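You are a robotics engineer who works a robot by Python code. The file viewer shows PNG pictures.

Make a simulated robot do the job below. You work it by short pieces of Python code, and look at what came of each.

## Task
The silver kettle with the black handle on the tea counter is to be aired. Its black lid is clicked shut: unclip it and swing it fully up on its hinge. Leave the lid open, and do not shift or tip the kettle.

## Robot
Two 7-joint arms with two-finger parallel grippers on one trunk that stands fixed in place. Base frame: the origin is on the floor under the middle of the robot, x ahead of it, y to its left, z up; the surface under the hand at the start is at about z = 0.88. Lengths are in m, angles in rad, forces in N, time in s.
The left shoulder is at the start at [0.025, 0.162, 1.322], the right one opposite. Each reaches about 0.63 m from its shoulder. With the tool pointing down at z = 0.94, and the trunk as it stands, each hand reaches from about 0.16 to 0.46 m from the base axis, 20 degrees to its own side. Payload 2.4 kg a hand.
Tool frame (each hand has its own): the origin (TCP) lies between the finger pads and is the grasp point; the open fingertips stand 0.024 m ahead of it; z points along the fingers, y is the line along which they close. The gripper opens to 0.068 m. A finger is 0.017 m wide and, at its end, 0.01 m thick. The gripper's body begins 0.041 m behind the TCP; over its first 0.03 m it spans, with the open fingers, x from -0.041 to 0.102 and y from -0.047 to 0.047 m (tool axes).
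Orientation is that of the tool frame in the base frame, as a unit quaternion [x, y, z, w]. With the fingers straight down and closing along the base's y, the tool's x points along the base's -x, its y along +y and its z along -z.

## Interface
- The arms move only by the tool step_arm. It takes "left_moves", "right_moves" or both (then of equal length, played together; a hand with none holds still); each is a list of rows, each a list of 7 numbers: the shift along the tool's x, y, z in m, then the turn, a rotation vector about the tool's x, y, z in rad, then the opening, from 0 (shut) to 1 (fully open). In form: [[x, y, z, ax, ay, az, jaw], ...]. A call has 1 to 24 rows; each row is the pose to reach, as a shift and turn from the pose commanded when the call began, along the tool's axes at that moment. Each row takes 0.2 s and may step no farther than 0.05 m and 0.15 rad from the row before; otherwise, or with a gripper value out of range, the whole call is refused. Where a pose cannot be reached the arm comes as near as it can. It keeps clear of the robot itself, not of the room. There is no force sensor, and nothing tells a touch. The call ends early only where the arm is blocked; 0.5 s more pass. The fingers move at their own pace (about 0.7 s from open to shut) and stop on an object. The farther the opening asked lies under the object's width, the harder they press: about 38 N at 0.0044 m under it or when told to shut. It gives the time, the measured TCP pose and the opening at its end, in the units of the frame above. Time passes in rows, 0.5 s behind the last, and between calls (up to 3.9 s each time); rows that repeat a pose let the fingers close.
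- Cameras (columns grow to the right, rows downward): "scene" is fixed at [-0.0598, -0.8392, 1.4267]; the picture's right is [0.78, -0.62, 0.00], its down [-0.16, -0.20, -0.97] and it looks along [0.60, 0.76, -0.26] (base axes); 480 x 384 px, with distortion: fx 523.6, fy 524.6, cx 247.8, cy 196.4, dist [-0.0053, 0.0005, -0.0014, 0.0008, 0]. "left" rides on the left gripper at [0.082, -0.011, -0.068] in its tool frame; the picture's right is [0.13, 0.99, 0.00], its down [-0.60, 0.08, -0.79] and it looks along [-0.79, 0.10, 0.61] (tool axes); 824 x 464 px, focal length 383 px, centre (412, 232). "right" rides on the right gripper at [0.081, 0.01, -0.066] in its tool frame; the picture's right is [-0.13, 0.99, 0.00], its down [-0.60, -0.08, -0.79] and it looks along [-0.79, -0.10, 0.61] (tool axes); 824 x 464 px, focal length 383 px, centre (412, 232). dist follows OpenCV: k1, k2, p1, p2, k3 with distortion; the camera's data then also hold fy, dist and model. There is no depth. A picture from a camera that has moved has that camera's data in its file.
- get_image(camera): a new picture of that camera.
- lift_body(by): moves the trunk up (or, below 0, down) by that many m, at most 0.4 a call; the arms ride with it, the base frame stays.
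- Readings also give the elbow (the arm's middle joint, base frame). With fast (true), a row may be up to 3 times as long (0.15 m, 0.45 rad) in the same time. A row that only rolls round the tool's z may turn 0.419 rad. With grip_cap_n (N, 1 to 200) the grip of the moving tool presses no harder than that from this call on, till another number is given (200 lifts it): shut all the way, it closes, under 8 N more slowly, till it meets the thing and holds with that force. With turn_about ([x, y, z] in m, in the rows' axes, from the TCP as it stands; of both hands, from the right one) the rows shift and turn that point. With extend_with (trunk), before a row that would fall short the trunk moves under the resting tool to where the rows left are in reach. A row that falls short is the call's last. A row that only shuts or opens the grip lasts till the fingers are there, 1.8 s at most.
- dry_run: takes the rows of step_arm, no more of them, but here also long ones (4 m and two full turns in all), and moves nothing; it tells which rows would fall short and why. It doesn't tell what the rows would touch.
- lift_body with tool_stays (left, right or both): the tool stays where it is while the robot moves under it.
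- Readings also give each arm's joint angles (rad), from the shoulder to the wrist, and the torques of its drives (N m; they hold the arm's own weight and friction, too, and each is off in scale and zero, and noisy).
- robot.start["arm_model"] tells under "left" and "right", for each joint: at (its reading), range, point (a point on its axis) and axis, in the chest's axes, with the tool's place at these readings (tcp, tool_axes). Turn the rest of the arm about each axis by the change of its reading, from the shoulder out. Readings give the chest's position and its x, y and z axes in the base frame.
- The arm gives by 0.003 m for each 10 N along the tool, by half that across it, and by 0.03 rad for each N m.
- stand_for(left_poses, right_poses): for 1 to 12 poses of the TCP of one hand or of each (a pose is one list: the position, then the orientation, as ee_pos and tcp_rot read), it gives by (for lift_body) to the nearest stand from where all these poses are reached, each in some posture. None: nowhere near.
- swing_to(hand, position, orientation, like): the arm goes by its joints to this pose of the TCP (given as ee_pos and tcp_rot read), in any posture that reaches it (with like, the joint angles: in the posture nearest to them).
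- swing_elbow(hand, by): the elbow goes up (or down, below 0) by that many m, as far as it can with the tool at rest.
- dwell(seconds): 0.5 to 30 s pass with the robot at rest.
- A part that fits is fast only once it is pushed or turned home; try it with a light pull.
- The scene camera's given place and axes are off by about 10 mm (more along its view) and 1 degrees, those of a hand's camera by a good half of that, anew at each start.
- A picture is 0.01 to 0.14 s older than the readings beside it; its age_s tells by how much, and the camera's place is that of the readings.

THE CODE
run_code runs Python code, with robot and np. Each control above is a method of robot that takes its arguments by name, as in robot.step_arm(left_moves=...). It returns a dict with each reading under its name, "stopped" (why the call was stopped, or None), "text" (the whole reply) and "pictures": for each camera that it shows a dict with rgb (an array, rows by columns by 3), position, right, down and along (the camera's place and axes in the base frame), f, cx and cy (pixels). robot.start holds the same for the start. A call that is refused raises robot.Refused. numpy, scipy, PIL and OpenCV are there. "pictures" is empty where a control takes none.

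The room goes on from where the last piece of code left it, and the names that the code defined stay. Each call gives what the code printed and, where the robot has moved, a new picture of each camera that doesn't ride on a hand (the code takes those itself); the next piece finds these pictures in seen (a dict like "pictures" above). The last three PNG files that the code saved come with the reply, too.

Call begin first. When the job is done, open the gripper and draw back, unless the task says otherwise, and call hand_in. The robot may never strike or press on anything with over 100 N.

Request:
begin()

```text
The code runs in /workdir/runs/start0.
t: 0.0
left_ee_pos: [0.328, -0.03, 1.413]
left_tcp_rot: [-0.001, 1.0, 0.001, -0.001]
left_gripper_width: 0.0679
left_joint angles: [2.274, -0.009, -1.496, 0.916, 2.112, -2.007, 1.077]
left_joint torques: [7.38, 3.47, 2.79, -1.84, -0.03, -0.07, -0.16]
left_elbow: [0.2083, 0.1345, 1.4746]
right_ee_pos: [0.2636, -0.3599, 1.386]
right_tcp_rot: [-0.001, 1.0, 0.001, -0.001]
right_gripper_width: 0.0679
right_joint angles: [-0.016, 2.152, 0.398, 1.431, 2.138, -1.941, 0.101]
right_joint torques: [4.05, 8.14, 2.53, -2.51, 0.06, -0.11, 0.05]
right_elbow: [0.0539, -0.352, 1.461]
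trunk travel left (down, up): [-0.535, 0.315]
chest position: [0.0107, -0.0024, 1.3224]
chest axes: [[0.9997, 0.0001, -0.0254], [0.0, 1.0, 0.0024], [0.0254, -0.0024, 0.9997]]
at 0 s; pictures: scene
```

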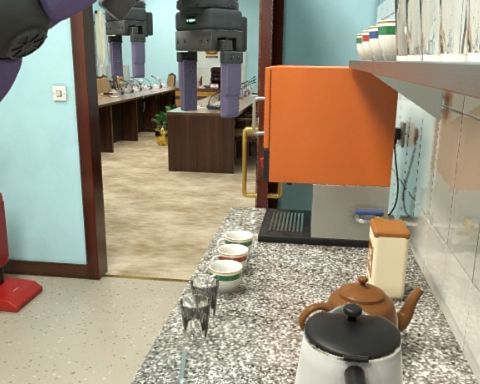

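```python
from PIL import Image
import json
print({k:(v if k not in('pictures','text') else None) for k,v in robot.start.items()})
for c in ['left','right','scene']:
    r=robot.get_image(camera=c)
    p=r['pictures'][c]
    print(c,{k:v for k,v in p.items() if k!='rgb'})
    im=Image.fromarray(p['rgb'])
    if c=='scene': im=im.resize((1440,1152),Image.LANCZOS)
    im.save(f'{c}.png')
```

```text
{'stopped': None, 'text': None, 't': 0.0, 'left_ee_pos': [0.328, -0.03, 1.413], 'left_tcp_rot': [-0.001, 1.0, 0.001, -0.001], 'left_gripper_width': 0.0679, 'left_joint angles': [2.274, -0.009, -1.496, 0.916, 2.112, -2.007, 1.077], 'left_joint torques': [7.38, 3.47, 2.79, -1.84, -0.03, -0.07, -0.16], 'left_elbow': [0.2083, 0.1345, 1.4746], 'right_ee_pos': [0.2636, -0.3599, 1.386], 'right_tcp_rot': [-0.001, 1.0, 0.001, -0.001], 'right_gripper_width': 0.0679, 'right_joint angles': [-0.016, 2.152, 0.398, 1.431, 2.138, -1.941, 0.101], 'right_joint torques': [4.05, 8.14, 2.53, -2.51, 0.06, -0.11, 0.05], 'right_elbow': [0.0539, -0.352, 1.461], 'trunk travel left (down, up)': [-0.535, 0.315], 'chest position': [0.0107, -0.0024, 1.3224], 'chest axes': [[0.9997, 0.0001, -0.0254], [0.0, 1.0, 0.0024], [0.0254, -0.0024, 0.9997]], 'pictures': None, 'arm_model': {'left': {'at': [2.27381, -0.00908, -1.49505, 0.917, 2.11202, -2.00783, 1.07739], 'range': [[-1.15192, 2.96706], [-0.40143, 2.56563], [-2.56563, 2.56563], [0.03491, 2.51327], [-2.86234, 2.86234], [-2.00713, 2.00713], [-3.00197, 3.00197]], 'point': [[0.0152, 0.1043, 0.0], [0.0152, 0.1654, -0.0001], [0.0698, 0.1649, 0.0464], [0.1957, 0.1375, 0.1566], [0.2419, 0.097, 0.2001], [0.3047, -0.0225, 0.2659], [0.3062, -0.0227, 0.2109]], 'axis': [[-0.0001, -1.0, 0.0024], [-0.6492, 0.0019, 0.7606], [-0.7606, 0.0075, -0.6492], [0.6468, -0.0775, -0.7587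], [-0.4181, 0.7959, -0.4378], [-0.8799, -0.4747, -0.0227], [-0.0277, 0.0035, 0.9996]], 'slides': [False, False, False, False, False, False, False], 'tcp': [0.3093, -0.0231, 0.0999], 'tool_axes': [[-0.9996, -0.0012, -0.0277], [-0.0011, 1.0, -0.0035], [0.0277, -0.0035, -0.9996]]}, 'right': {'at': [-0.01518, 2.15147, 0.39811, 1.43187, 2.13855, -1.93993, 0.10193], 'range': [[-1.15192, 2.96706], [-0.40143, 2.56563], [-2.56563, 2.56563], [0.03491, 2.51327], [-2.86234, 2.86234], [-2.00713, 2.00713], [-3.00197, 3.00197]], 'point': [[0.0152, -0.0979, 0.0005], [0.0152, -0.159, 0.0006], [0.0156, -0.2189, 0.0401], [0.0409, -0.3531, 0.1405], [0.1026, -0.3688, 0.181], [0.2403, -0.3544, 0.239], [0.2418, -0.3547, 0.184]], 'axis': [[-0.0001, -1.0, 0.0024], [-0.9999, 0.0001, 0.0115], [0.0062, -0.8348, 0.5506], [-0.3788, 0.5076, 0.7739], [0.9174, 0.0957, 0.3863], [0.1008, -0.9949, 0.007], [0.028, -0.0042, -0.9996]], 'slides': [False, False, False, False, False, False, False], 'tcp': [0.245, -0.3551, 0.0731], 'tool_axes': [[-0.9996, 0.0007, -0.028], [0.0008, 1.0, -0.0041], [0.028, -0.0042, -0.9996]]}}}
left {'position': array([ 0.2457, -0.0404,  1.4796]), 'right': array([-0.1321,  0.9913,  0.0015]), 'down': array([0.6049, 0.0794, 0.7923]), 'along': array([ 0.7852,  0.1055, -0.6101]), 'f': 383.3, 'cx': 412.0, 'cy': 232.0, 'age_s': 0.028}
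right {'position': array([ 0.1834, -0.3519,  1.4515]), 'right': array([1.296e-01, 9.915e-01, 4.000e-04]), 'down': array([ 0.606 , -0.0795,  0.7915]), 'along': array([ 0.7849, -0.1024, -0.6111]), 'f': 383.3, 'cx': 412.0, 'cy': 232.0, 'age_s': 0.022}
scene {'position': array([-0.0598, -0.8392,  1.4267]), 'right': array([ 0.7822, -0.623 ,  0.    ]), 'down': array([-0.1609, -0.202 , -0.9661]), 'along': array([ 0.6019,  0.7557, -0.2583]), 'f': 523.6, 'cx': 247.8, 'cy': 196.4, 'fy': 524.6, 'dist': array([-0.0053,  0.0005, -0.0014,  0.0008,  0.    ]), 'model': 'radial', 'age_s': 0.036}
at 0 s; pictures: left.png, right.png, scene.png
```

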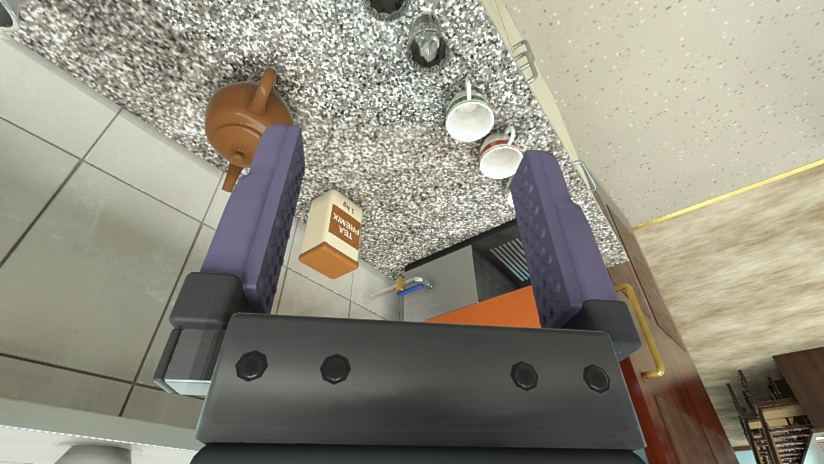

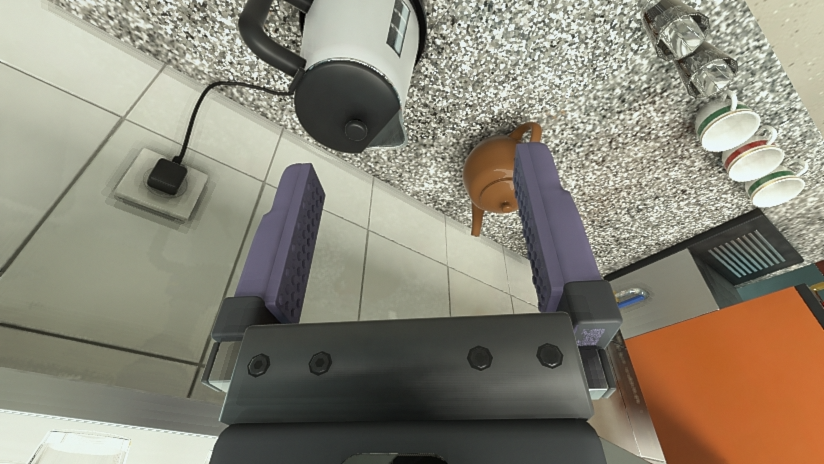

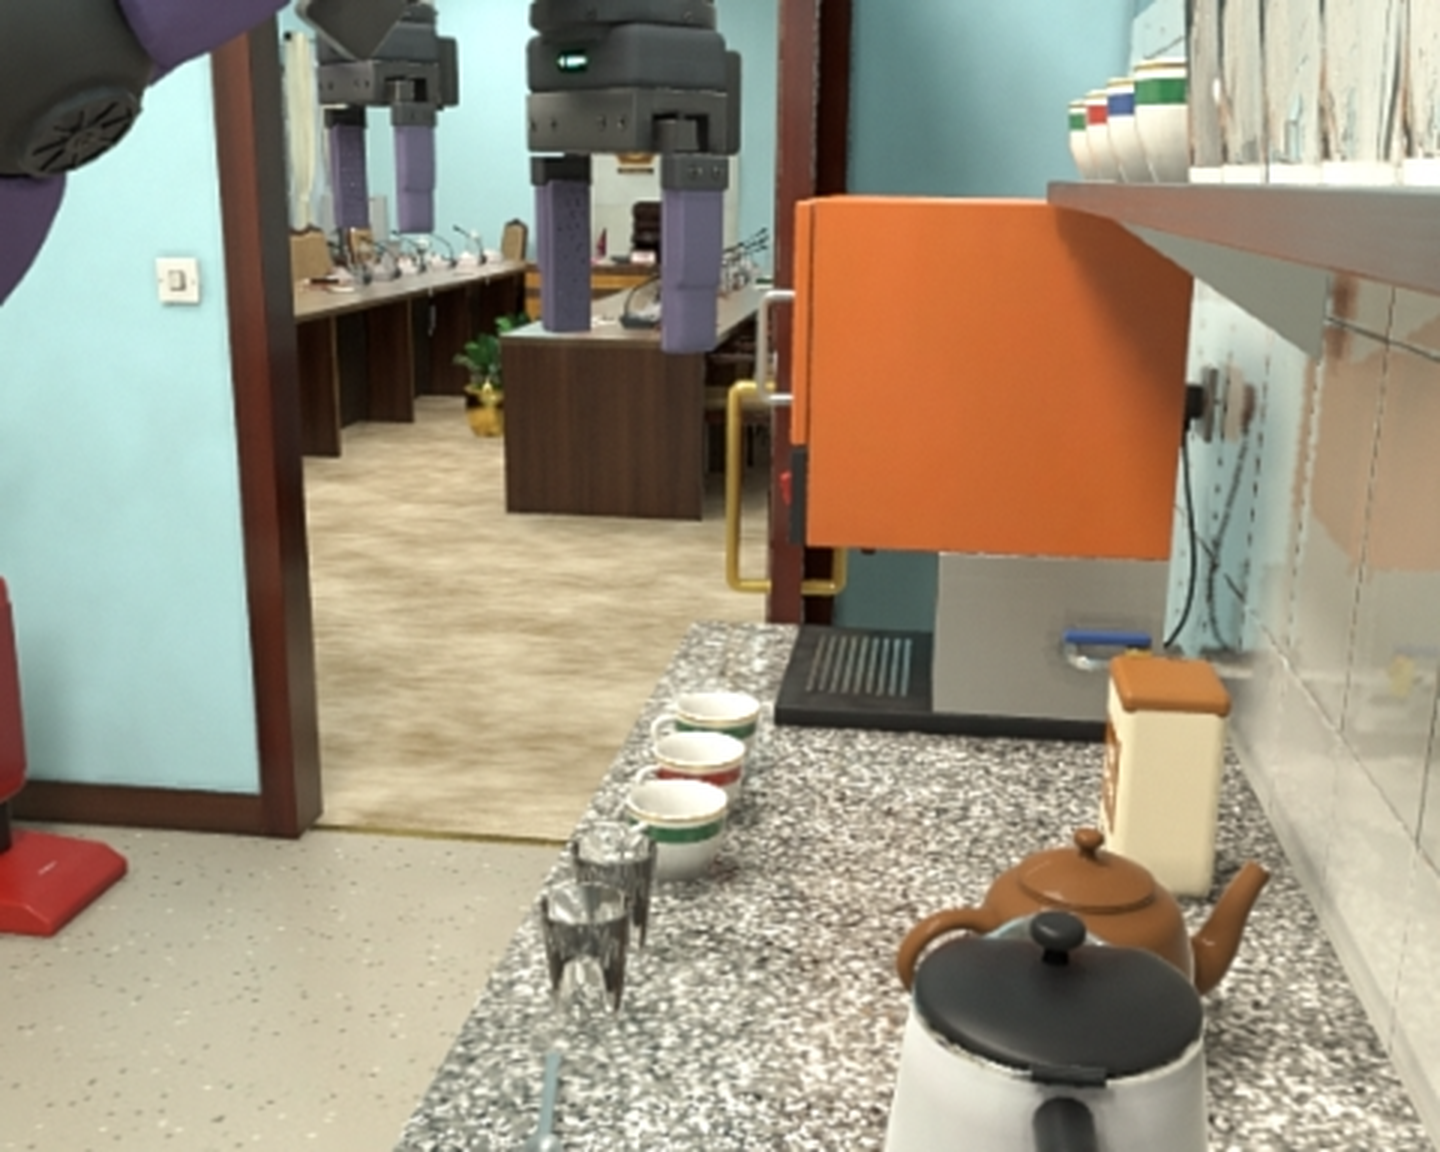

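```python
import cv2
from scipy.spatial.transform import Rotation as R
def grab(c):
    return robot.get_image(camera=c)['pictures'][c]
def ray(p,u,v):
    fy=p.get('fy',p['f'])
    x=(u-p['cx'])/p['f'];y=(v-p['cy'])/fy
    if p.get('dist') is not None:
        K=np.array([[p['f'],0,p['cx']],[0,fy,p['cy']],[0,0,1.]])
        x,y=cv2.undistortPoints(np.array([[[u,v]]],float),K,np.array(p['dist']))[0,0]
    d=x*p['right']+y*p['down']+p['along']
    return np.array(p['position']),d/np.linalg.norm(d)
def tri(*obs):
    A=np.zeros((3,3));b=np.zeros(3);rs=[]
    for p,u,v in obs:
        o,d=ray(p,u,v);M=np.eye(3)-np.outer(d,d);A+=M;b+=M@o;rs.append((o,d))
    X=np.linalg.solve(A,b)
    return X,[round(float(np.linalg.norm(np.cross(X-o,d))),4) for o,d in rs]
def onz(p,u,v,z):
    o,d=ray(p,u,v);return o+d*(z-o[2])/d[2]
def proj(p,X):
    d=np.array(X)-p['position'];z=d@p['along']
    return np.array([p['cx']+p['f']*(d@p['right'])/z,p['cy']+p.get('fy',p['f'])*(d@p['down'])/z])
def crop(p,box,s,name):
    im=Image.fromarray(p['rgb']).crop(box);im=im.resize((im.width*s,im.height*s),Image.LANCZOS);im.save(name)
np.set_printoptions(precision=4,suppress=True)
R0=grab('right');S0=grab('scene');L0=grab('left')
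print('knob',tri((R0,355,131),(S0,352.5,310)))
print('hinge',tri((R0,297,80),(S0,356,359)))
print('teapot knob',tri((R0,505,207),(S0,363,280),(L0,240,154)))
for uv in [(0,0),(25,45),(283,130),(445,212)]: print('wall base',onz(R0,*uv,0.88))
print('edge',onz(S0,133,383,.88),onz(S0,232,208,.88))
crop(R0,(220,0,460,180),5,'a.png')
crop(S0,(280,270,440,384),7,'b.png')
```

```text
knob (array([ 0.4298, -0.4447,  1.1134]), [0.0031, 0.0031])
hinge (array([ 0.3794, -0.4952,  1.0868]), [0.0032, 0.0032])
teapot knob (array([ 0.6847, -0.2567,  1.0168]), [0.0057, 0.0007, 0.0051])
wall base [ 0.3295 -0.9388  0.88  ]
wall base [ 0.3887 -0.9618  0.88  ]
wall base [ 0.5867 -0.6404  0.88  ]
wall base [ 0.8531 -0.3632  0.88  ]
edge [ 0.2779 -0.0951  0.88  ] [1.0637 0.6661 0.88  ]
at 0 s; pictures: a.png, b.png
```

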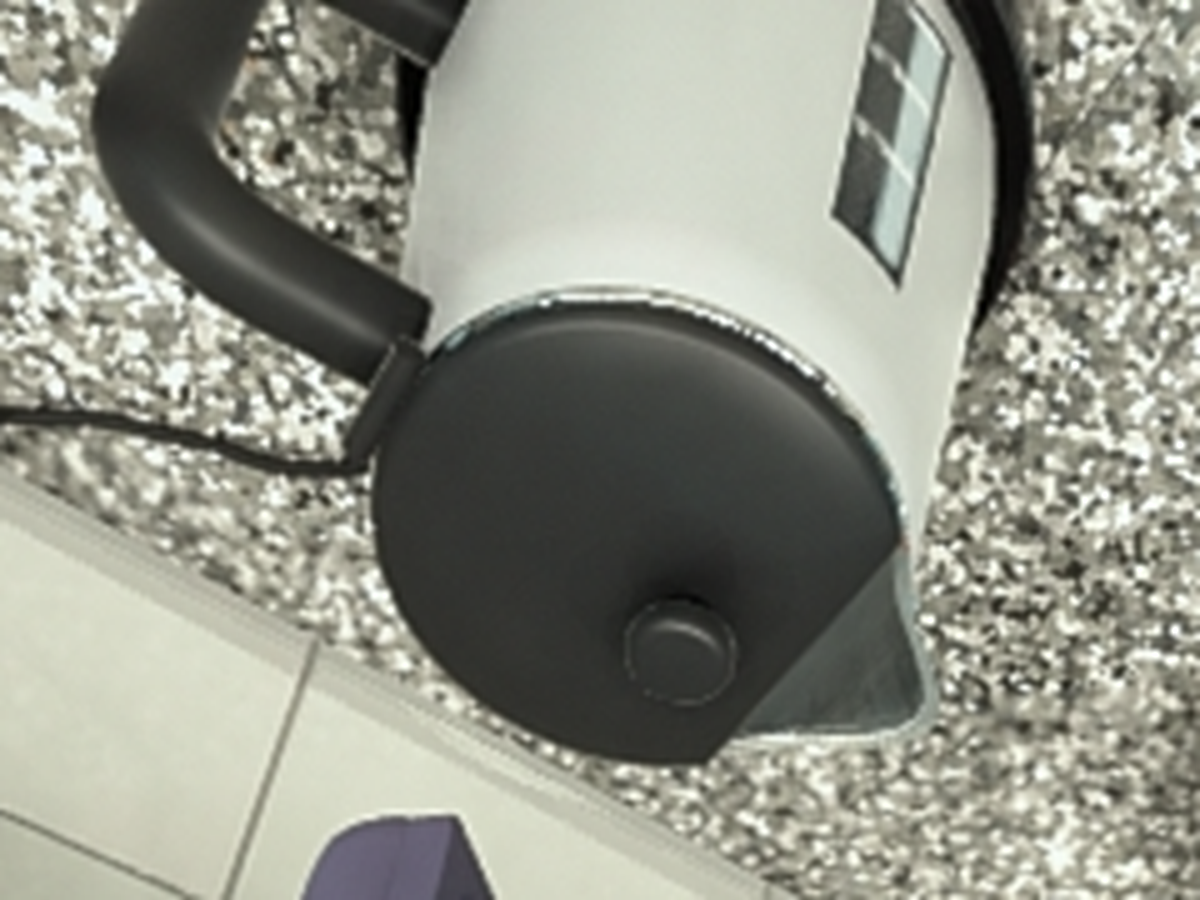

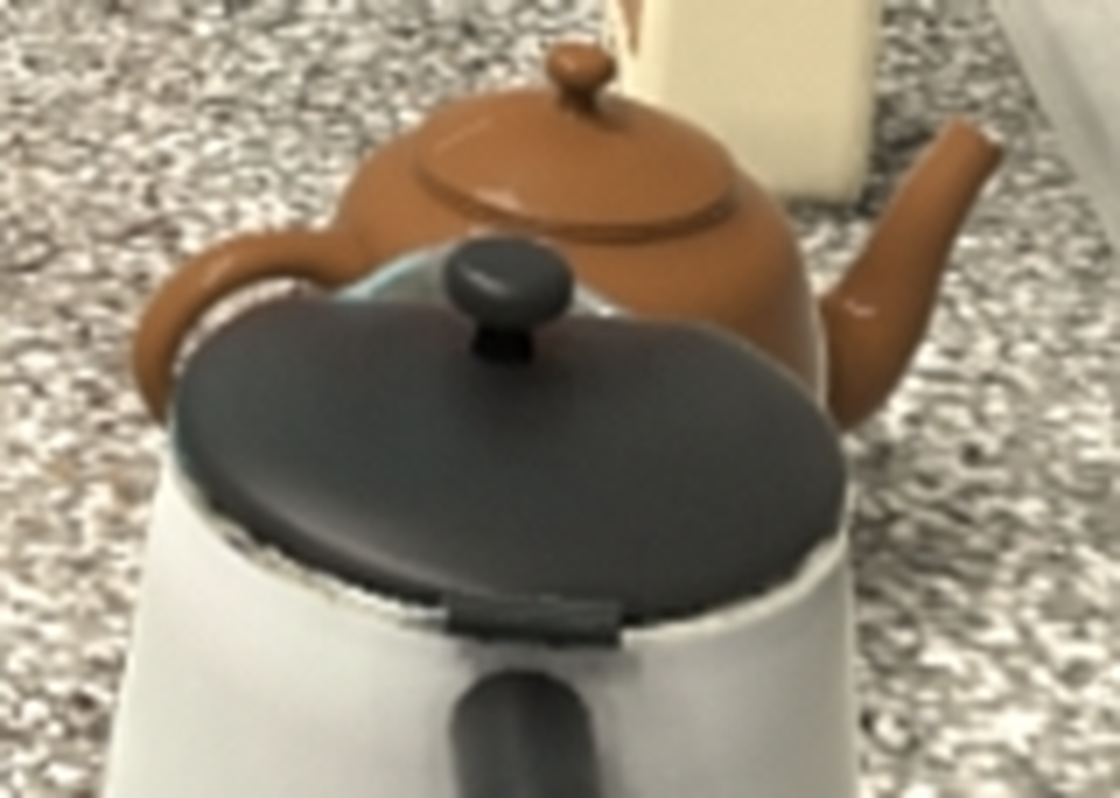

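```python
n=np.array([1,-1,0])/2**.5; t=np.array([1,1,0])/2**.5; up=np.array([0,0,1.])
def W(a,b,z): return n*a+t*b+up*z
def NT(p): return np.array([p@n,p@t,p[2]])
def plane(p,a,b):
    o,d1=ray(p,*a);_,d2=ray(p,*b);N=np.cross(d1,d2);return N/np.linalg.norm(N),o
def inter(P1,P2,tt=0):
    return np.linalg.solve(np.array([P1[0],P2[0],t]),[P1[0]@P1[1],P2[0]@P2[1],tt])
for tt in (-.1,.2):
  print('shelf top',NT(inter(plane(R0,(0,410),(215,435)),plane(S0,(350,61),(479,62)),tt)))
  print('shelf bottom',NT(inter(plane(R0,(0,372),(215,404)),plane(S0,(351,67),(479,97)),tt)))
def ori(a,roll=0):
    a=np.radians(a);z=n*np.cos(a)-up*np.sin(a);x=up*np.cos(a)+n*np.sin(a)
    return R.from_rotvec(n*np.radians(roll))*R.from_matrix(np.c_[x,np.cross(z,x),z])
cmd={'p':np.array(robot.start['right_ee_pos']),'R':R.from_quat(robot.start['right_tcp_rot']),'j':1.0}
def rows_for(poses):
    return [list(cmd['R'].inv().apply(p-cmd['p']))+list((cmd['R'].inv()*Q).as_rotvec())+[j] for p,Q,j in poses]
def interp(p,Q,j,dp=.02,da=.1,p0=None,Q0=None):
    p0=cmd['p'] if p0 is None else p0;Q0=cmd['R'] if Q0 is None else Q0
    rv=(Q0.inv()*Q).as_rotvec();k=int(max(1,np.ceil(np.linalg.norm(p-p0)/dp),np.ceil(np.linalg.norm(rv)/da)))
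    return [(p0+(p-p0)*i/k,Q0*R.from_rotvec(rv*i/k),j) for i in range(1,k+1)]
ps=interp(W(.46,-.03,1.30),ori(75),1,da=.14)
print(len(ps))
print(robot.dry_run(right_moves=rows_for(ps))['text'])
ps=[(W(.46,-.03,1.30),ori(75),1),(W(.52,-.02,1.20),ori(30),1),(W(.61,-.01,1.115),ori(30),1),(W(.61,-.05,1.15),ori(30,45),1),(W(.61,-.12,1.15),ori(30,100),1)]
print(robot.dry_run(right_moves=rows_for(ps))['text'])
```

```text
shelf top [ 0.5606 -0.1     1.4222]
shelf bottom [ 2.9571 -0.1     0.8816]
shelf top [0.5841 0.2    1.4196]
shelf bottom [2.8704 0.2    0.9005]
17
every row is in reach
every row is in reach
at 0 s; pictures: scene
```

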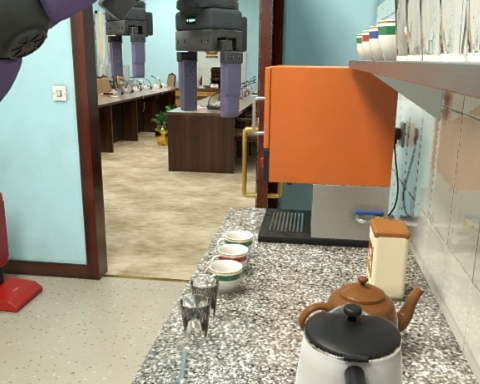

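```python
last={}
def play(poses,**kw):
    global last
    for i in range(0,len(poses),24):
        ch=poses[i:i+24]
        r=robot.step_arm(right_moves=[[float(v) for v in row] for row in rows_for(ch)],**kw)
        last=r
        cmd['p'],cmd['R'],cmd['j']=ch[-1]
        pm=np.array(r['right_ee_pos']);Rm=R.from_quat(r['right_tcp_rot'])
        print('t',r['t'],'stopped',r['stopped'],'ntz',NT(pm),'err',NT(pm-cmd['p']),'rot err',NT((Rm*cmd['R'].inv()).as_rotvec()),'w',r['right_gripper_width'])
        if r['stopped']:
            print(r['text']);cmd['p'],cmd['R']=pm,Rm;break
    print('q',r['right_joint angles'],'tau',r['right_joint torques'],'elbow',NT(np.array(r['right_elbow'])))
    return r
def go(p,Q,j=None,dp=.02,da=.1,**kw):
    return play(interp(p,Q,cmd['j'] if j is None else j,dp,da),**kw)
views=[]
def look(name='r.png'):
    p=grab('right');p['tcp']=np.array(last['right_ee_pos']);p['rot']=np.array(last['right_tcp_rot']);views.append(p);Image.fromarray(p['rgb']).save(name);print('view',len(views)-1);return p
r=go(W(.43,-.05,1.32),ori(75),1,da=.12)
print(r['text'])
look()
```

```text
t 5.2 stopped None ntz [ 0.4284 -0.0527  1.321 ] err [-0.0016 -0.0027  0.001 ] rot err [ 0.0046  0.0008 -0.005 ] w 0.0679
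q [0.18, 1.885, 0.323, 1.974, 1.808, -1.782, -1.911] tau [3.82, 8.54, 2.74, -2.16, -0.1, 0.05, 0.06] elbow [ 0.2989 -0.2459  1.4051]
t: 5.2
left_ee_pos: [0.3278, -0.03, 1.413]
left_tcp_rot: [-0.001, 1.0, 0.001, -0.001]
left_gripper_width: 0.0679
left_joint angles: [2.272, -0.01, -1.496, 0.916, 2.112, -2.009, 1.077]
left_joint torques: [7.21, 3.49, 2.71, -2.0, -0.05, -0.07, -0.17]
left_elbow: [0.2083, 0.1345, 1.4746]
right_ee_pos: [0.2657, -0.3402, 1.321]
right_tcp_rot: [0.915, -0.382, 0.121, 0.048]
right_gripper_width: 0.0679
right_joint angles: [0.18, 1.885, 0.323, 1.974, 1.808, -1.782, -1.911]
right_joint torques: [3.82, 8.54, 2.74, -2.16, -0.1, 0.05, 0.06]
right_elbow: [0.0375, -0.3852, 1.4051]
right joints allow a turn about the tool's z of: [5.236, -1.047]
trunk travel left (down, up): [-0.535, 0.315]
chest position: [0.0104, -0.0024, 1.3225]
chest axes: [[0.9997, 0.0001, -0.0252], [0.0, 1.0, 0.0024], [0.0252, -0.0024, 0.9997]]
view 0
at 5 s; pictures: scene, r.png
```

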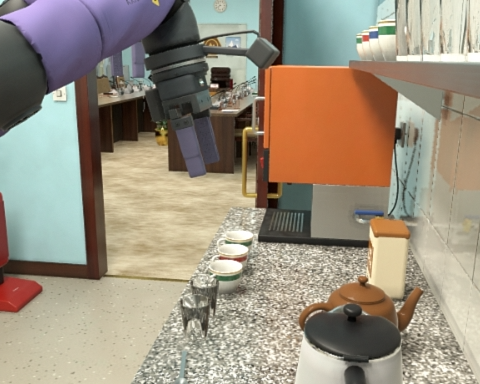

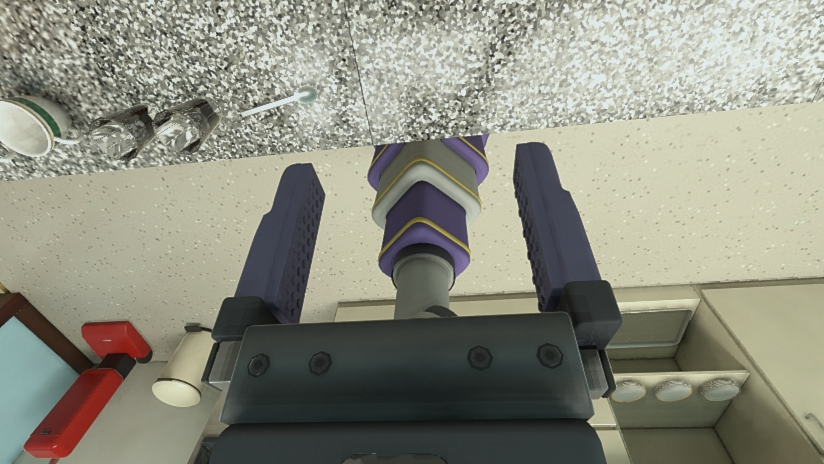

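```python
r=go(W(.50,-.03,1.22),ori(20),1,da=.08)
look('r1.png')
r=go(W(.56,-.02,1.18),ori(20),1,dp=.015)
look('r2.png')
```

```text
t 7.9 stopped None ntz [ 0.4982 -0.0337  1.2201] err [-0.0018 -0.0037  0.0001] rot err [ 0.0028 -0.0012 -0.0054] w 0.0679
q [0.309, 1.613, -0.541, 2.391, 0.185, -1.536, -1.365] tau [3.51, 8.07, 2.78, 0.22, -0.59, -0.21, 0.06] elbow [ 0.3208 -0.2514  1.3304]
view 1
t 9.3 stopped None ntz [ 0.5583 -0.023   1.1805] err [-0.0017 -0.003   0.0005] rot err [ 0.0038  0.0004 -0.0038] w 0.0679
q [0.34, 1.367, -0.557, 2.035, 0.051, -1.33, -1.529] tau [4.59, 8.2, 3.33, 1.17, -0.5, -0.07, 0.1] elbow [ 0.3258 -0.2307  1.2728]
view 2
at 9 s; pictures: scene, r1.png, r2.png
```

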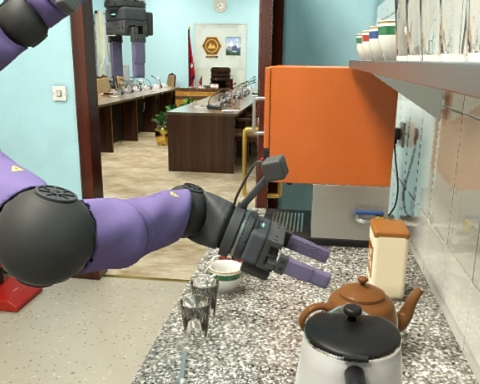

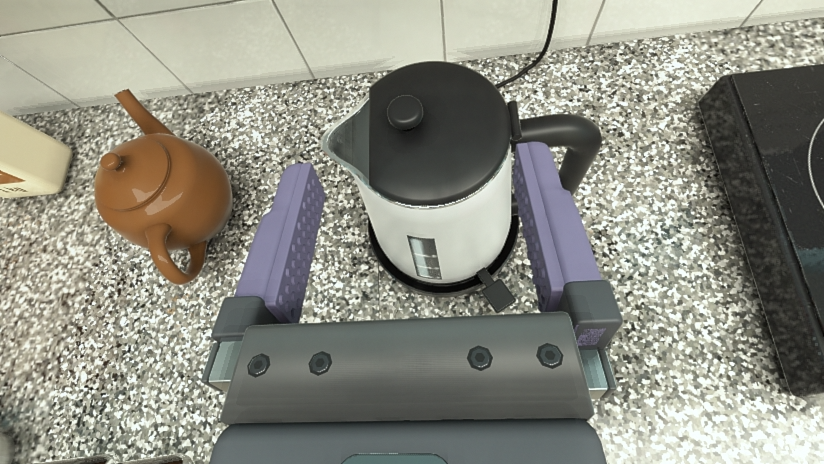

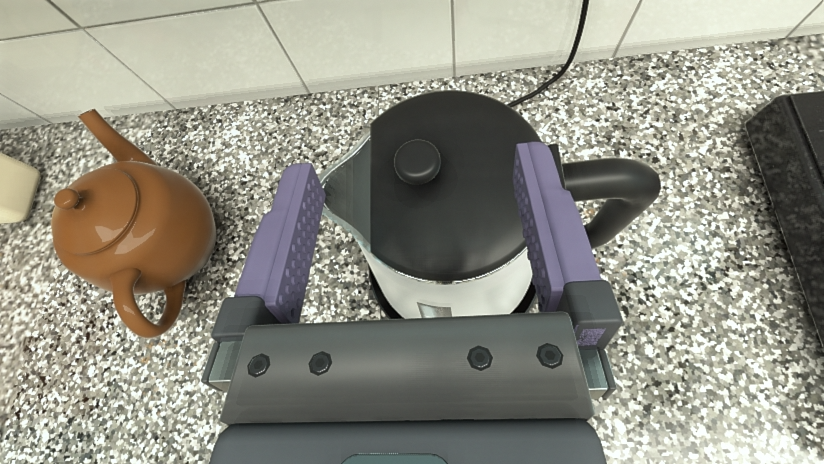

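```python
r=go(W(.565,-.075,1.18),ori(20),1,dp=.015);look('r1.png')
r=go(W(.575,-.06,1.19),ori(25,45),1,dp=.015);look('r2.png')
r=go(W(.565,.01,1.18),ori(20,-30),1,dp=.015);look('r3.png')
```

```text
t 10.5 stopped None ntz [ 0.5643 -0.0795  1.1806] err [-0.0007 -0.0045  0.0006] rot err [ 0.0038  0.0004 -0.0038] w 0.0679
q [0.188, 1.71, -0.648, 2.051, 0.072, -1.122, -1.176] tau [4.48, 9.09, 3.18, -0.85, -0.45, -0.57, 0.03] elbow [ 0.3137 -0.2529  1.3472]
view 3
t 12.4 stopped None ntz [ 0.5735 -0.0634  1.1899] err [-0.0015 -0.0034 -0.0001] rot err [ 0.0012 -0.0039 -0.0051] w 0.0679
q [0.389, 1.787, -0.908, 1.976, -0.211, -0.724, -0.211] tau [3.94, 8.62, 3.1, -0.76, -0.41, -0.64, 0.04] elbow [ 0.304  -0.2634  1.3593]
view 4
t 15.6 stopped None ntz [0.5646 0.0062 1.1806] err [-0.0004 -0.0038  0.0006] rot err [-0.0058 -0.0053 -0.0005] w 0.0679
q [0.653, 1.108, -0.787, 1.885, -0.091, -1.587, -2.14] tau [6.9, 5.6, 3.46, 1.08, -0.63, 0.01, 0.02] elbow [ 0.3394 -0.1814  1.2357]
view 5
at 16 s; pictures: scene, r1.png, r2.png, r3.png
```

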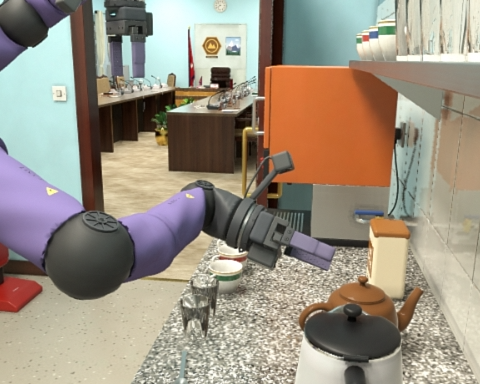

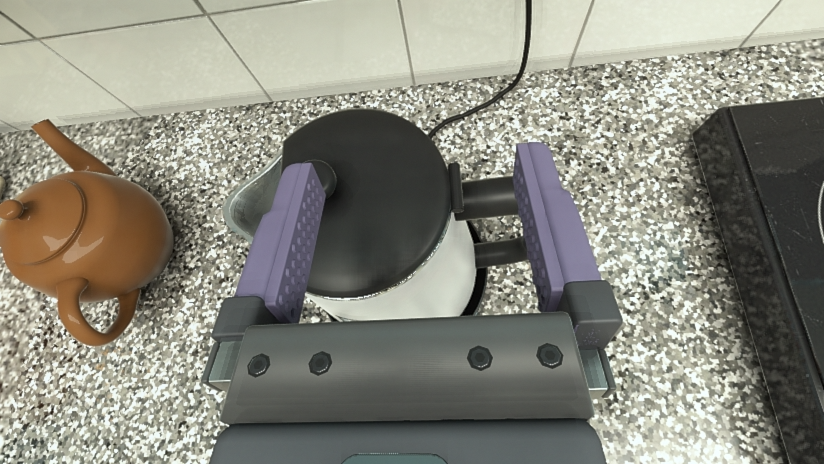

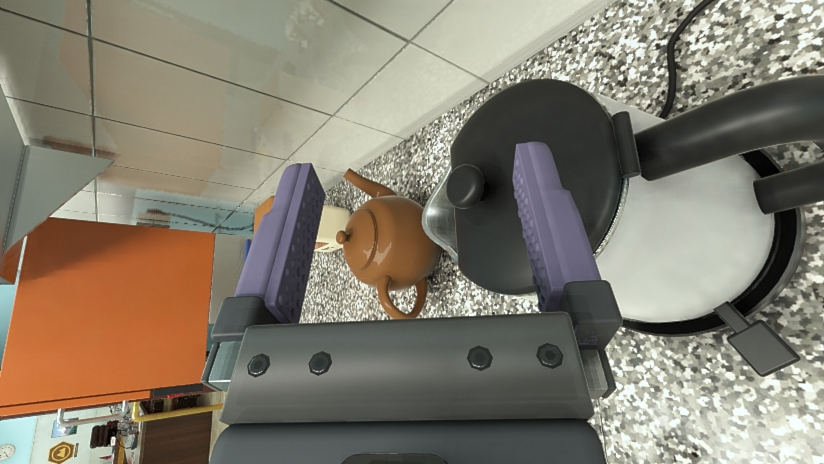

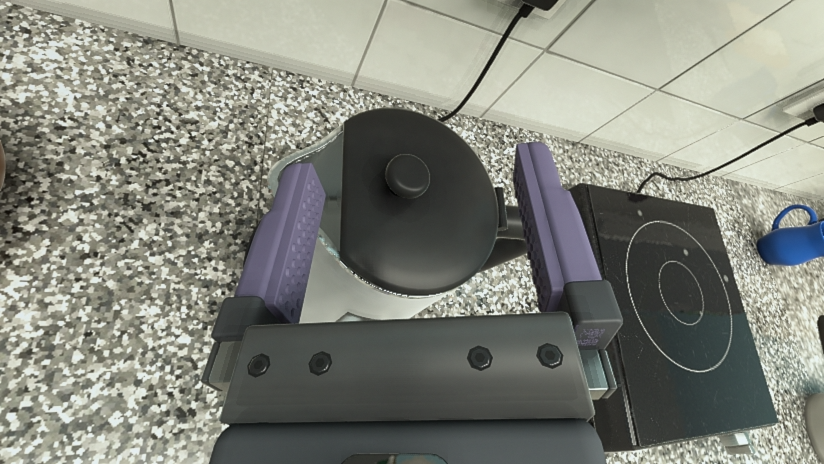

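```python
r=go(W(.49,-.04,1.19),ori(10),1,dp=.015)
ps=interp(W(.49,-.04,1.14),ori(-15),1,.015,.08)
print(robot.dry_run(right_moves=rows_for(ps))['text'])
r=play(ps);p=look('r1.png')
```

```text
t 17.5 stopped None ntz [ 0.4875 -0.043   1.1907] err [-0.0025 -0.003   0.0007] rot err [-0.0034  0.0004  0.0002] w 0.0679
q [0.232, 1.548, -0.75, 2.381, -0.225, -1.614, -1.215] tau [4.1, 7.24, 2.9, 0.34, -0.53, -0.41, 0.03] elbow [ 0.3164 -0.2461  1.3045]
every row is in reach
t 19.6 stopped None ntz [ 0.4891 -0.0433  1.1403] err [-0.0009 -0.0033  0.0003] rot err [ 0.0003  0.0024 -0.0021] w 0.0679
q [0.138, 1.203, -0.923, 1.963, -0.962, -1.7, -1.084] tau [4.0, 7.91, 2.49, 2.0, -0.49, -0.52, 0.06] elbow [ 0.3035 -0.23    1.22  ]
view 6
at 20 s; pictures: scene, r1.png
```

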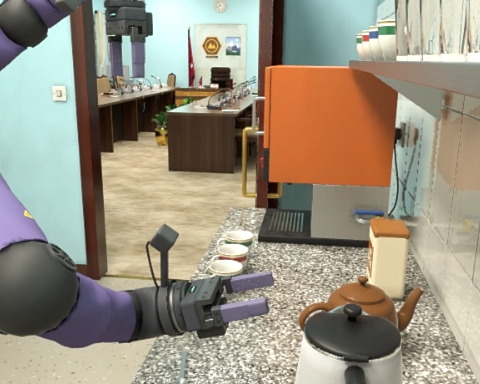

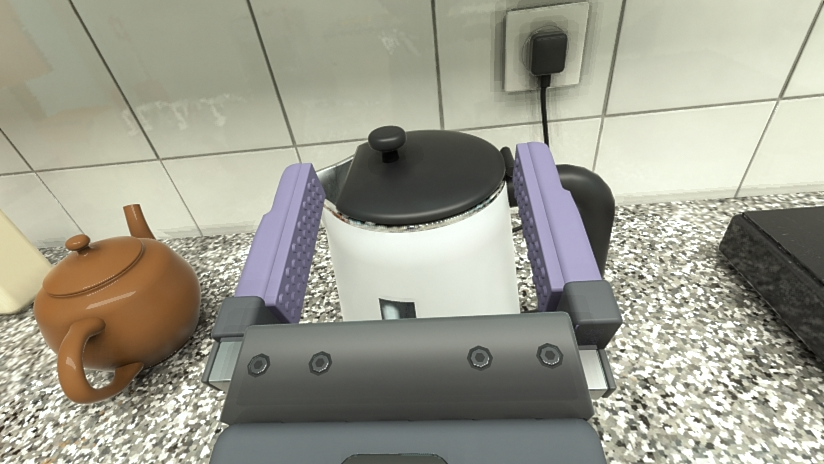

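```python
from PIL import ImageDraw
def tiles(items,name,s=6,cols=3,marks=None):
    ims=[]
    for k,(p,cx,cy,h) in enumerate(items):
        im=Image.fromarray(p['rgb']).crop((cx-h,cy-h,cx+h,cy+h))
        a=(np.asarray(im)/255.)**0.6*255
        im=Image.fromarray(a.astype('uint8')).resize((2*h*s,2*h*s),Image.BICUBIC)
        d=ImageDraw.Draw(im)
        for u in range((cx-h)//10*10+10,cx+h,10):
            x=(u-(cx-h)+.5)*s;d.line([(x,0),(x,8)],fill='red');d.text((x-8,9),str(u),fill='red')
        for v in range((cy-h)//10*10+10,cy+h,10):
            y=(v-(cy-h)+.5)*s;d.line([(0,y),(8,y)],fill='red');d.text((10,y-5),str(v),fill='red')
        if marks:
            for (u,v) in marks[k]:
                x=(u-(cx-h)+.5)*s;y=(v-(cy-h)+.5)*s;d.ellipse([x-1.5,y-1.5,x+1.5,y+1.5],fill='lime')
        ims.append(im)
    w=max(i.width for i in ims);rows=(len(ims)+cols-1)//cols
    out=Image.new('RGB',(w*cols,w*rows))
    for k,im in enumerate(ims): out.paste(im,(k%cols*w,k//cols*w))
    out.save(name)
V=views
tiles([(V[1],405,112,40),(V[2],417,162,40),(V[3],318,180,40),(V[4],465,187,40),(V[5],408,176,40),(V[6],387,142,40)],'a.png')
tiles([(V[1],514,122,40),(V[2],556,165,40),(V[3],456,188,40),(V[4],627,145,40),(V[5],501,208,40),(V[6],508,163,40)],'b.png')
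```

```text
at 20 s; pictures: a.png, b.png
```

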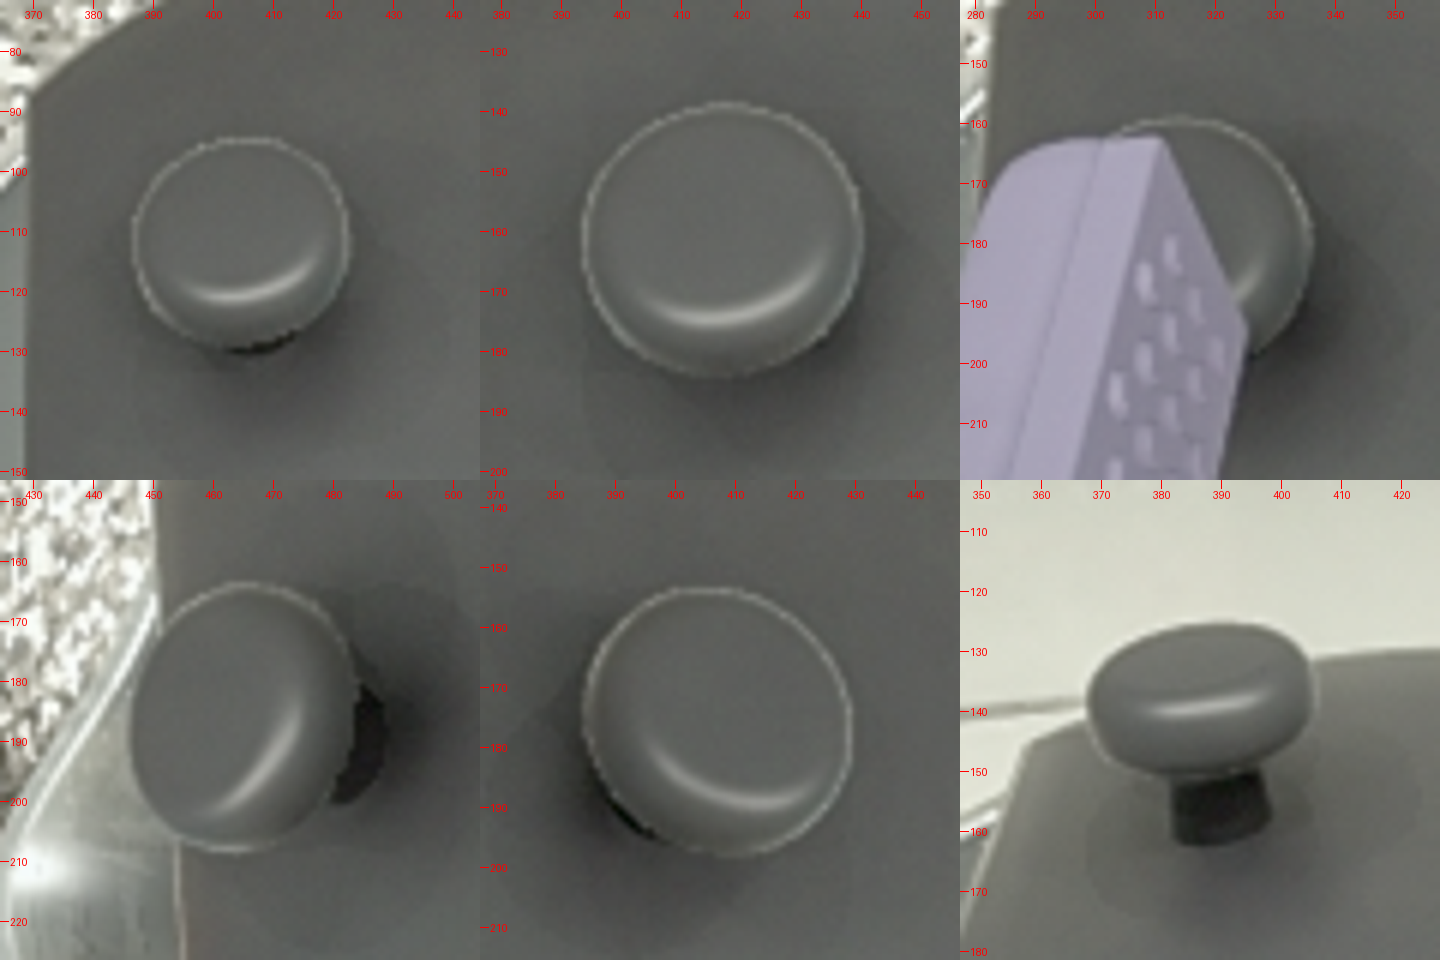

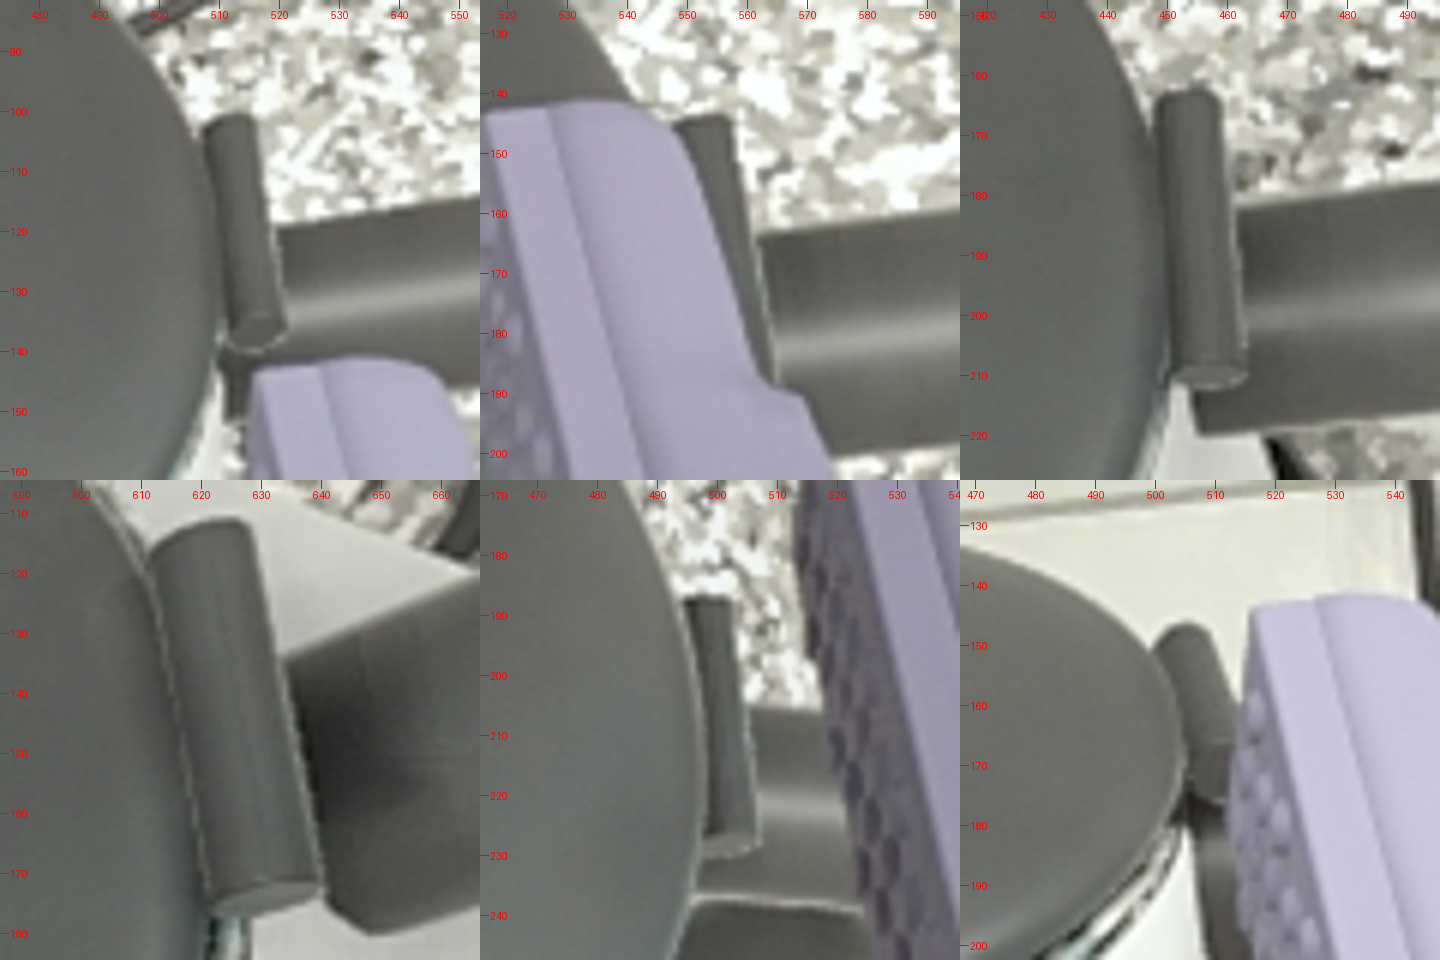

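```python
from scipy.optimize import least_squares
R0['tcp']=np.array(robot.start['right_ee_pos']);R0['rot']=np.array(robot.start['right_tcp_rot'])
VV={i:V[i] for i in range(7)};VV[7]=R0
man={'knob':{1:(404.7,111.8),2:(417,161.5),4:(464.8,186.1),5:(407.2,175.8),6:(386.6,138.4),7:(355.6,130)},
'hn':{1:(516.2,136.7),3:(456.8,210),4:(630.7,173.8),5:(501.8,228.5),6:(510,171.3)},
'hf':{1:(511.7,103),3:(453.3,164.5),4:(619.7,114.2),5:(498,188),6:(504.5,150.8)}}
for k,o in man.items():
    X,e=tri(*[(VV[i],*uv) for i,uv in o.items()]);print(k,NT(X),e)
# ortho warps on the counter plane
res=.0015;aa=np.arange(.87,.26,-res);bb=np.arange(.5,-.5,-res)
G=aa[:,None,None]*n+bb[None,:,None]*t+up*.88
mask=np.full((464,824),255,np.uint8)
for poly in [[(285,158),(318,158),(330,195),(305,320),(540,308),(508,180),(512,138),(552,138),(625,300),(620,400),(600,464),(205,464),(195,380),(215,295)]]:
    cv2.fillPoly(mask,[np.array(poly)],0)
def warp(p):
    d=G-p['position'];z=d@p['along'];u=(412+p['f']*(d@p['right'])/z).astype('f4');v=(232+p['f']*(d@p['down'])/z).astype('f4')
    u[z<.02]=-1
    g=cv2.cvtColor(p['rgb'],cv2.COLOR_RGB2GRAY)
    return cv2.remap(g,u,v,cv2.INTER_LINEAR),cv2.remap(mask,u,v,cv2.INTER_NEAREST)
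Wp={i:warp(p) for i,p in VV.items()}
tracks=[];h=14;s=14
for y in range(30,len(aa)-30,24):
  for x in range(30,len(bb)-30,24):
    ok=[i for i in (2,3,1,5,4,0,6,7) if Wp[i][1][y-h-4:y+h+5,x-h-4:x+h+5].min()>0 and Wp[i][0][y-h:y+h+1,x-h:x+h+1].std()>15]
    best={}
    for ref in ok[:3]:
      T=cv2.GaussianBlur(Wp[ref][0][y-h:y+h+1,x-h:x+h+1],(0,0),.8)
      if cv2.Laplacian(T,cv2.CV_32F).std()<8: continue
      tr={ref:proj(VV[ref],G[y,x])}
      for i in ok:
        if i==ref: continue
        m=cv2.matchTemplate(cv2.GaussianBlur(Wp[i][0][y-h-s:y+h+s+1,x-h-s:x+h+s+1],(0,0),.8),T,cv2.TM_CCOEFF_NORMED)
        _,mx,_,(px,py)=cv2.minMaxLoc(m)
        if mx>.72 and 0<px<2*s and 0<py<2*s:
            f=lambda a,b,c:(a-c)/(2*(a-2*b+c))
            dx=px-s+f(*m[py,px-1:px+2]);dy=py-s+f(*m[py-1:py+2,px])
            tr[i]=proj(VV[i],G[y,x]-t*dx*res-n*dy*res)
      if len(tr)>len(best): best=tr
    if len(best)>=2: tracks.append(best)
print(len(tracks),{i:sum(i in tr for tr in tracks) for i in VV})
def camfix(p,he,dv=np.zeros(6)):
    Rt=R.from_quat(p['rot']);Rc=R.from_matrix(np.c_[p['right'],p['down'],p['along']])
    pos=p['position']+Rt.apply(he[:3]);Rc=Rc*R.from_rotvec(he[3:6])
    D=R.from_rotvec(dv[3:]);pos=p['tcp']+D.apply(pos-p['tcp'])+dv[:3];M=(D*Rc).as_matrix()
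    q=dict(p);q.update(position=pos,right=M[:,0],down=M[:,1],along=M[:,2],f=p['f']*(1+he[6]),cx=p['cx']-.5,cy=p['cy']-.5);return q
obs=[(k,i,*uv) for k,tr in enumerate(tracks) for i,uv in tr.items()];obs=np.array(obs);ok_=obs[:,0].astype(int);oi=obs[:,1].astype(int)
def resid(x,ret=False):
    he=x[:7];zc=x[7];dv=x[8:].reshape(8,6);C={i:camfix(VV[i],he,dv[i]) for i in VV}
    O=np.array([C[i]['position'] for i in range(8)])[oi];M=np.array([np.c_[C[i]['right'],C[i]['down'],C[i]['along']] for i in range(8)])[oi];f=C[0]['f']
    d=np.einsum('nij,nj->ni',M,np.c_[(obs[:,2]-411.5)/f,(obs[:,3]-231.5)/f,np.ones(len(obs))]);P=O+d*((zc-O[:,2])/d[:,2])[:,None]
    Pm=np.array([np.bincount(ok_,P[:,a])/np.bincount(ok_) for a in range(3)]).T[ok_]
    c=np.einsum('nij,ni->nj',M,Pm-O);r1=np.c_[411.5+f*c[:,0]/c[:,2]-obs[:,2],231.5+f*c[:,1]/c[:,2]-obs[:,3]].ravel()
    r2=[];Xs={}
    for k,o in man.items():
        X,_=tri(*[(C[i],*uv) for i,uv in o.items()]);Xs[k]=X
        for i,uv in o.items(): r2+=list(proj(C[i],X)-uv)
    if ret: return C,Xs,r1,np.array(r2)
    return np.r_[np.tanh(r1/1.5)*1.5/.7,np.array(r2)/.5,he[:3]/.004,he[3:6]/.008,he[6]/.003,(dv[:,:3]/.0005).ravel(),(dv[:,3:]/.002).ravel()]
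x0=np.zeros(56);x0[7]=.88
sol=least_squares(resid,x0,x_scale=.001)
C,Xs,r1,r2=resid(sol.x,True);he=sol.x[:7]
print('he',he,'z',sol.x[7]);print(sol.x[8:].reshape(8,6));print(np.median(abs(r1)),r2.round(1))
for k in Xs: print(k,NT(Xs[k]))
print('sd',np.sqrt(np.diag(np.linalg.inv(sol.jac.T@sol.jac)))[:8])
```

```text
knob [ 0.6111 -0.0176  1.116 ] [0.0034, 0.0013, 0.002, 0.0021, 0.0046, 0.0086]
hn [ 0.5974 -0.0882  1.0927] [0.0019, 0.003, 0.0048, 0.0012, 0.0023]
hf [ 0.6232 -0.0887  1.093 ] [0.002, 0.0027, 0.0049, 0.001, 0.0025]
146 {0: 7, 1: 117, 2: 104, 3: 98, 4: 20, 5: 25, 6: 26, 7: 36}
he [ 0.011   0.0022 -0.0081  0.0075 -0.0059 -0.0112 -0.0019] z 0.8802214373310017
[[ 0.0002  0.0001  0.0001  0.0012 -0.0017 -0.0004]
 [-0.0003  0.0003  0.     -0.0004  0.0006 -0.0001]
 [-0.      0.0004  0.0002  0.0002  0.0017  0.0005]
 [ 0.0001  0.0001  0.0001  0.0006 -0.0016  0.0003]
 [-0.0007  0.0006 -0.0005 -0.0001  0.0014  0.    ]
 [ 0.001  -0.0006  0.0001 -0.002  -0.0008  0.001 ]
 [-0.0003 -0.0006  0.0002  0.0004  0.0003 -0.0001]
 [ 0.     -0.0002 -0.0002  0.0002 -0.0001 -0.0009]]
0.05296801897603132 [-0.   0.1 -0.2  0.1 -0.1 -0.1  0.2 -0.1 -0.1  0.1 -0.2 -0.  -0.2  0.3
 -0.3  0.1  0.   0.4 -0.2 -0.6  0.8 -0.3  0.1 -0.3  0.3  0.1  0.2  0.2
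 -0.4  0.1 -0.1 -0.3]
knob [ 0.6151 -0.0184  1.1157]
hn [ 0.6012 -0.0921  1.0935]
hf [ 0.6289 -0.0924  1.0937]
sd [0.0007 0.0005 0.0009 0.0013 0.0012 0.0015 0.002  0.0011]
at 20 s; pictures: none, as the robot has not moved
```

```python
def toolpt(p,v): return p['tcp']+R.from_quat(p['rot']).apply(v)
for cam in (V[2],C[2]):
    print([proj(cam,toolpt(V[2],[x,y,.024])).round(1) for y in(-.034,.034) for x in (.0085,-.0085)])
K=Xs['knob'];H=(Xs['hn']+Xs['hf'])/2
for i,w in ((1,220/6),(2,282/6),(5,270/6),(6,229/6)):
    print('knob dia',w*((K-C[i]['position'])@C[i]['along'])/C[i]['f'])
def onn(p,u,v,a):
    o,d=ray(p,u,v);return o+d*(a-o@n)/(d@n)
print('neck base',NT(onn(C[6],390,158.5,K@n)))
print('cut corners',[ (NT(X),e) for X,e in [tri((C[1],370,87.5),(C[2],371,124),(C[5],344,122),(C[3],283,143)),tri((C[1],369,185),(C[2],371,252),(C[5],340,257),(C[4],459,270))]])
print('handle',[NT(onn(C[4],u,v,K@n)) for u,v in[(636,135),(700,103),(760,82),(820,74)]])
print('handle',[NT(onn(C[6],u,v,K@n)) for u,v in[(560,165),(590,170),(608,188),(615,210)]])
print('cut far z',NT(onz(C[2],371,124,1.094)),NT(onz(C[2],371,252,1.094)),'rim',NT(onz(C[2],450,91,1.094)),NT(onz(C[2],450,279,1.094)))
print('spout',NT(onz(C[1],321,143,1.094)))
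```

```text
[array([298.9, 150.5]), array([317.2, 189.7]), array([530.9, 126.1]), array([524.8, 170.2])]
[array([312.7, 161.3]), array([327.7, 195.7]), array([518.3, 142.5]), array([513.9, 180.6])]
knob dia 0.024392157529453146
knob dia 0.024188412844089856
knob dia 0.02356630035209148
knob dia 0.02353228412688564
neck base [ 0.6151 -0.0185  1.1021]
cut corners [(array([0.6545, 0.0106, 1.0947]), [0.0008, 0.0003, 0.0005, 0.0008]), (array([0.5744, 0.011 , 1.0945]), [0.0002, 0.0003, 0.0002, 0.0003])]
handle [array([ 0.6151, -0.0985,  1.0981]), array([ 0.6151, -0.1223,  1.1045]), array([ 0.6151, -0.1381,  1.1027]), array([ 0.6151, -0.1506,  1.0917])]
handle [array([ 0.6151, -0.125 ,  1.0871]), array([ 0.6151, -0.144 ,  1.0817]), array([ 0.6151, -0.1575,  1.0672]), array([ 0.6151, -0.1653,  1.0491])]
cut far z [0.6552 0.0105 1.094 ] [0.5746 0.0108 1.094 ] rim [ 0.6726 -0.0386  1.094 ] [ 0.5573 -0.0309  1.094 ]
spout [0.6118 0.047  1.094 ]
at 20 s; pictures: none, as the robot has not moved
```

```python
cmd['p']=cmd['p']+W(-.0012,-.0034,.0003)
A=25
Q0=ori(A);zt=Q0.apply([0,0,1.]);xt=Q0.apply([1.,0,0])
PG=K-zt*.014+xt*.002
print(NT(PG))
def arc(deg,dr=0,dtan=0):
    D=R.from_rotvec(n*np.radians(deg));u=(K-H)-n*((K-H)@n);u/=np.linalg.norm(u)
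    return H+D.apply(PG-H+u*dr+np.cross(n,u)*dtan),D*Q0
print(robot.dry_run(right_moves=rows_for([(PG-zt*.04,Q0,.6)]+[(*arc(d),.6) for d in range(0,131,10)]))['text'])
r=go(W(.51,-.02,1.17),ori(10),1,dp=.015)
r=go(PG-zt*.04,Q0,.62,dp=.012,da=.06)
p=look('r1.png');c=camfix(p,he)
print('knob predicted',proj(c,K))
tiles([(p,420,160,110)],'a.png',s=5,cols=1,marks=[[proj(c,K)]])
```

```text
[ 0.6032 -0.0184  1.1234]
every row is in reach
t 21.1 stopped None ntz [ 0.5103 -0.0203  1.1713] err [ 0.0003 -0.0003  0.0013] rot err [-0.0019  0.0027 -0.0058] w 0.0679
q [0.29, 1.351, -0.737, 2.21, -0.283, -1.552, -1.346] tau [3.71, 7.84, 2.84, 1.49, -0.7, -0.37, 0.08] elbow [ 0.3208 -0.2321  1.2648]
t 22.8 stopped None ntz [ 0.567  -0.018   1.1415] err [-0.      0.0004  0.0012] rot err [ 0.0048 -0.0053 -0.0017] w 0.0421
q [0.415, 1.292, -0.679, 1.906, 0.063, -1.251, -1.527] tau [4.63, 8.39, 2.97, 1.1, -0.6, -0.07, 0.1] elbow [ 0.3282 -0.22    1.2588]
view 7
knob predicted [417.3301 124.5767]
at 23 s; pictures: scene, r1.png, a.png
```

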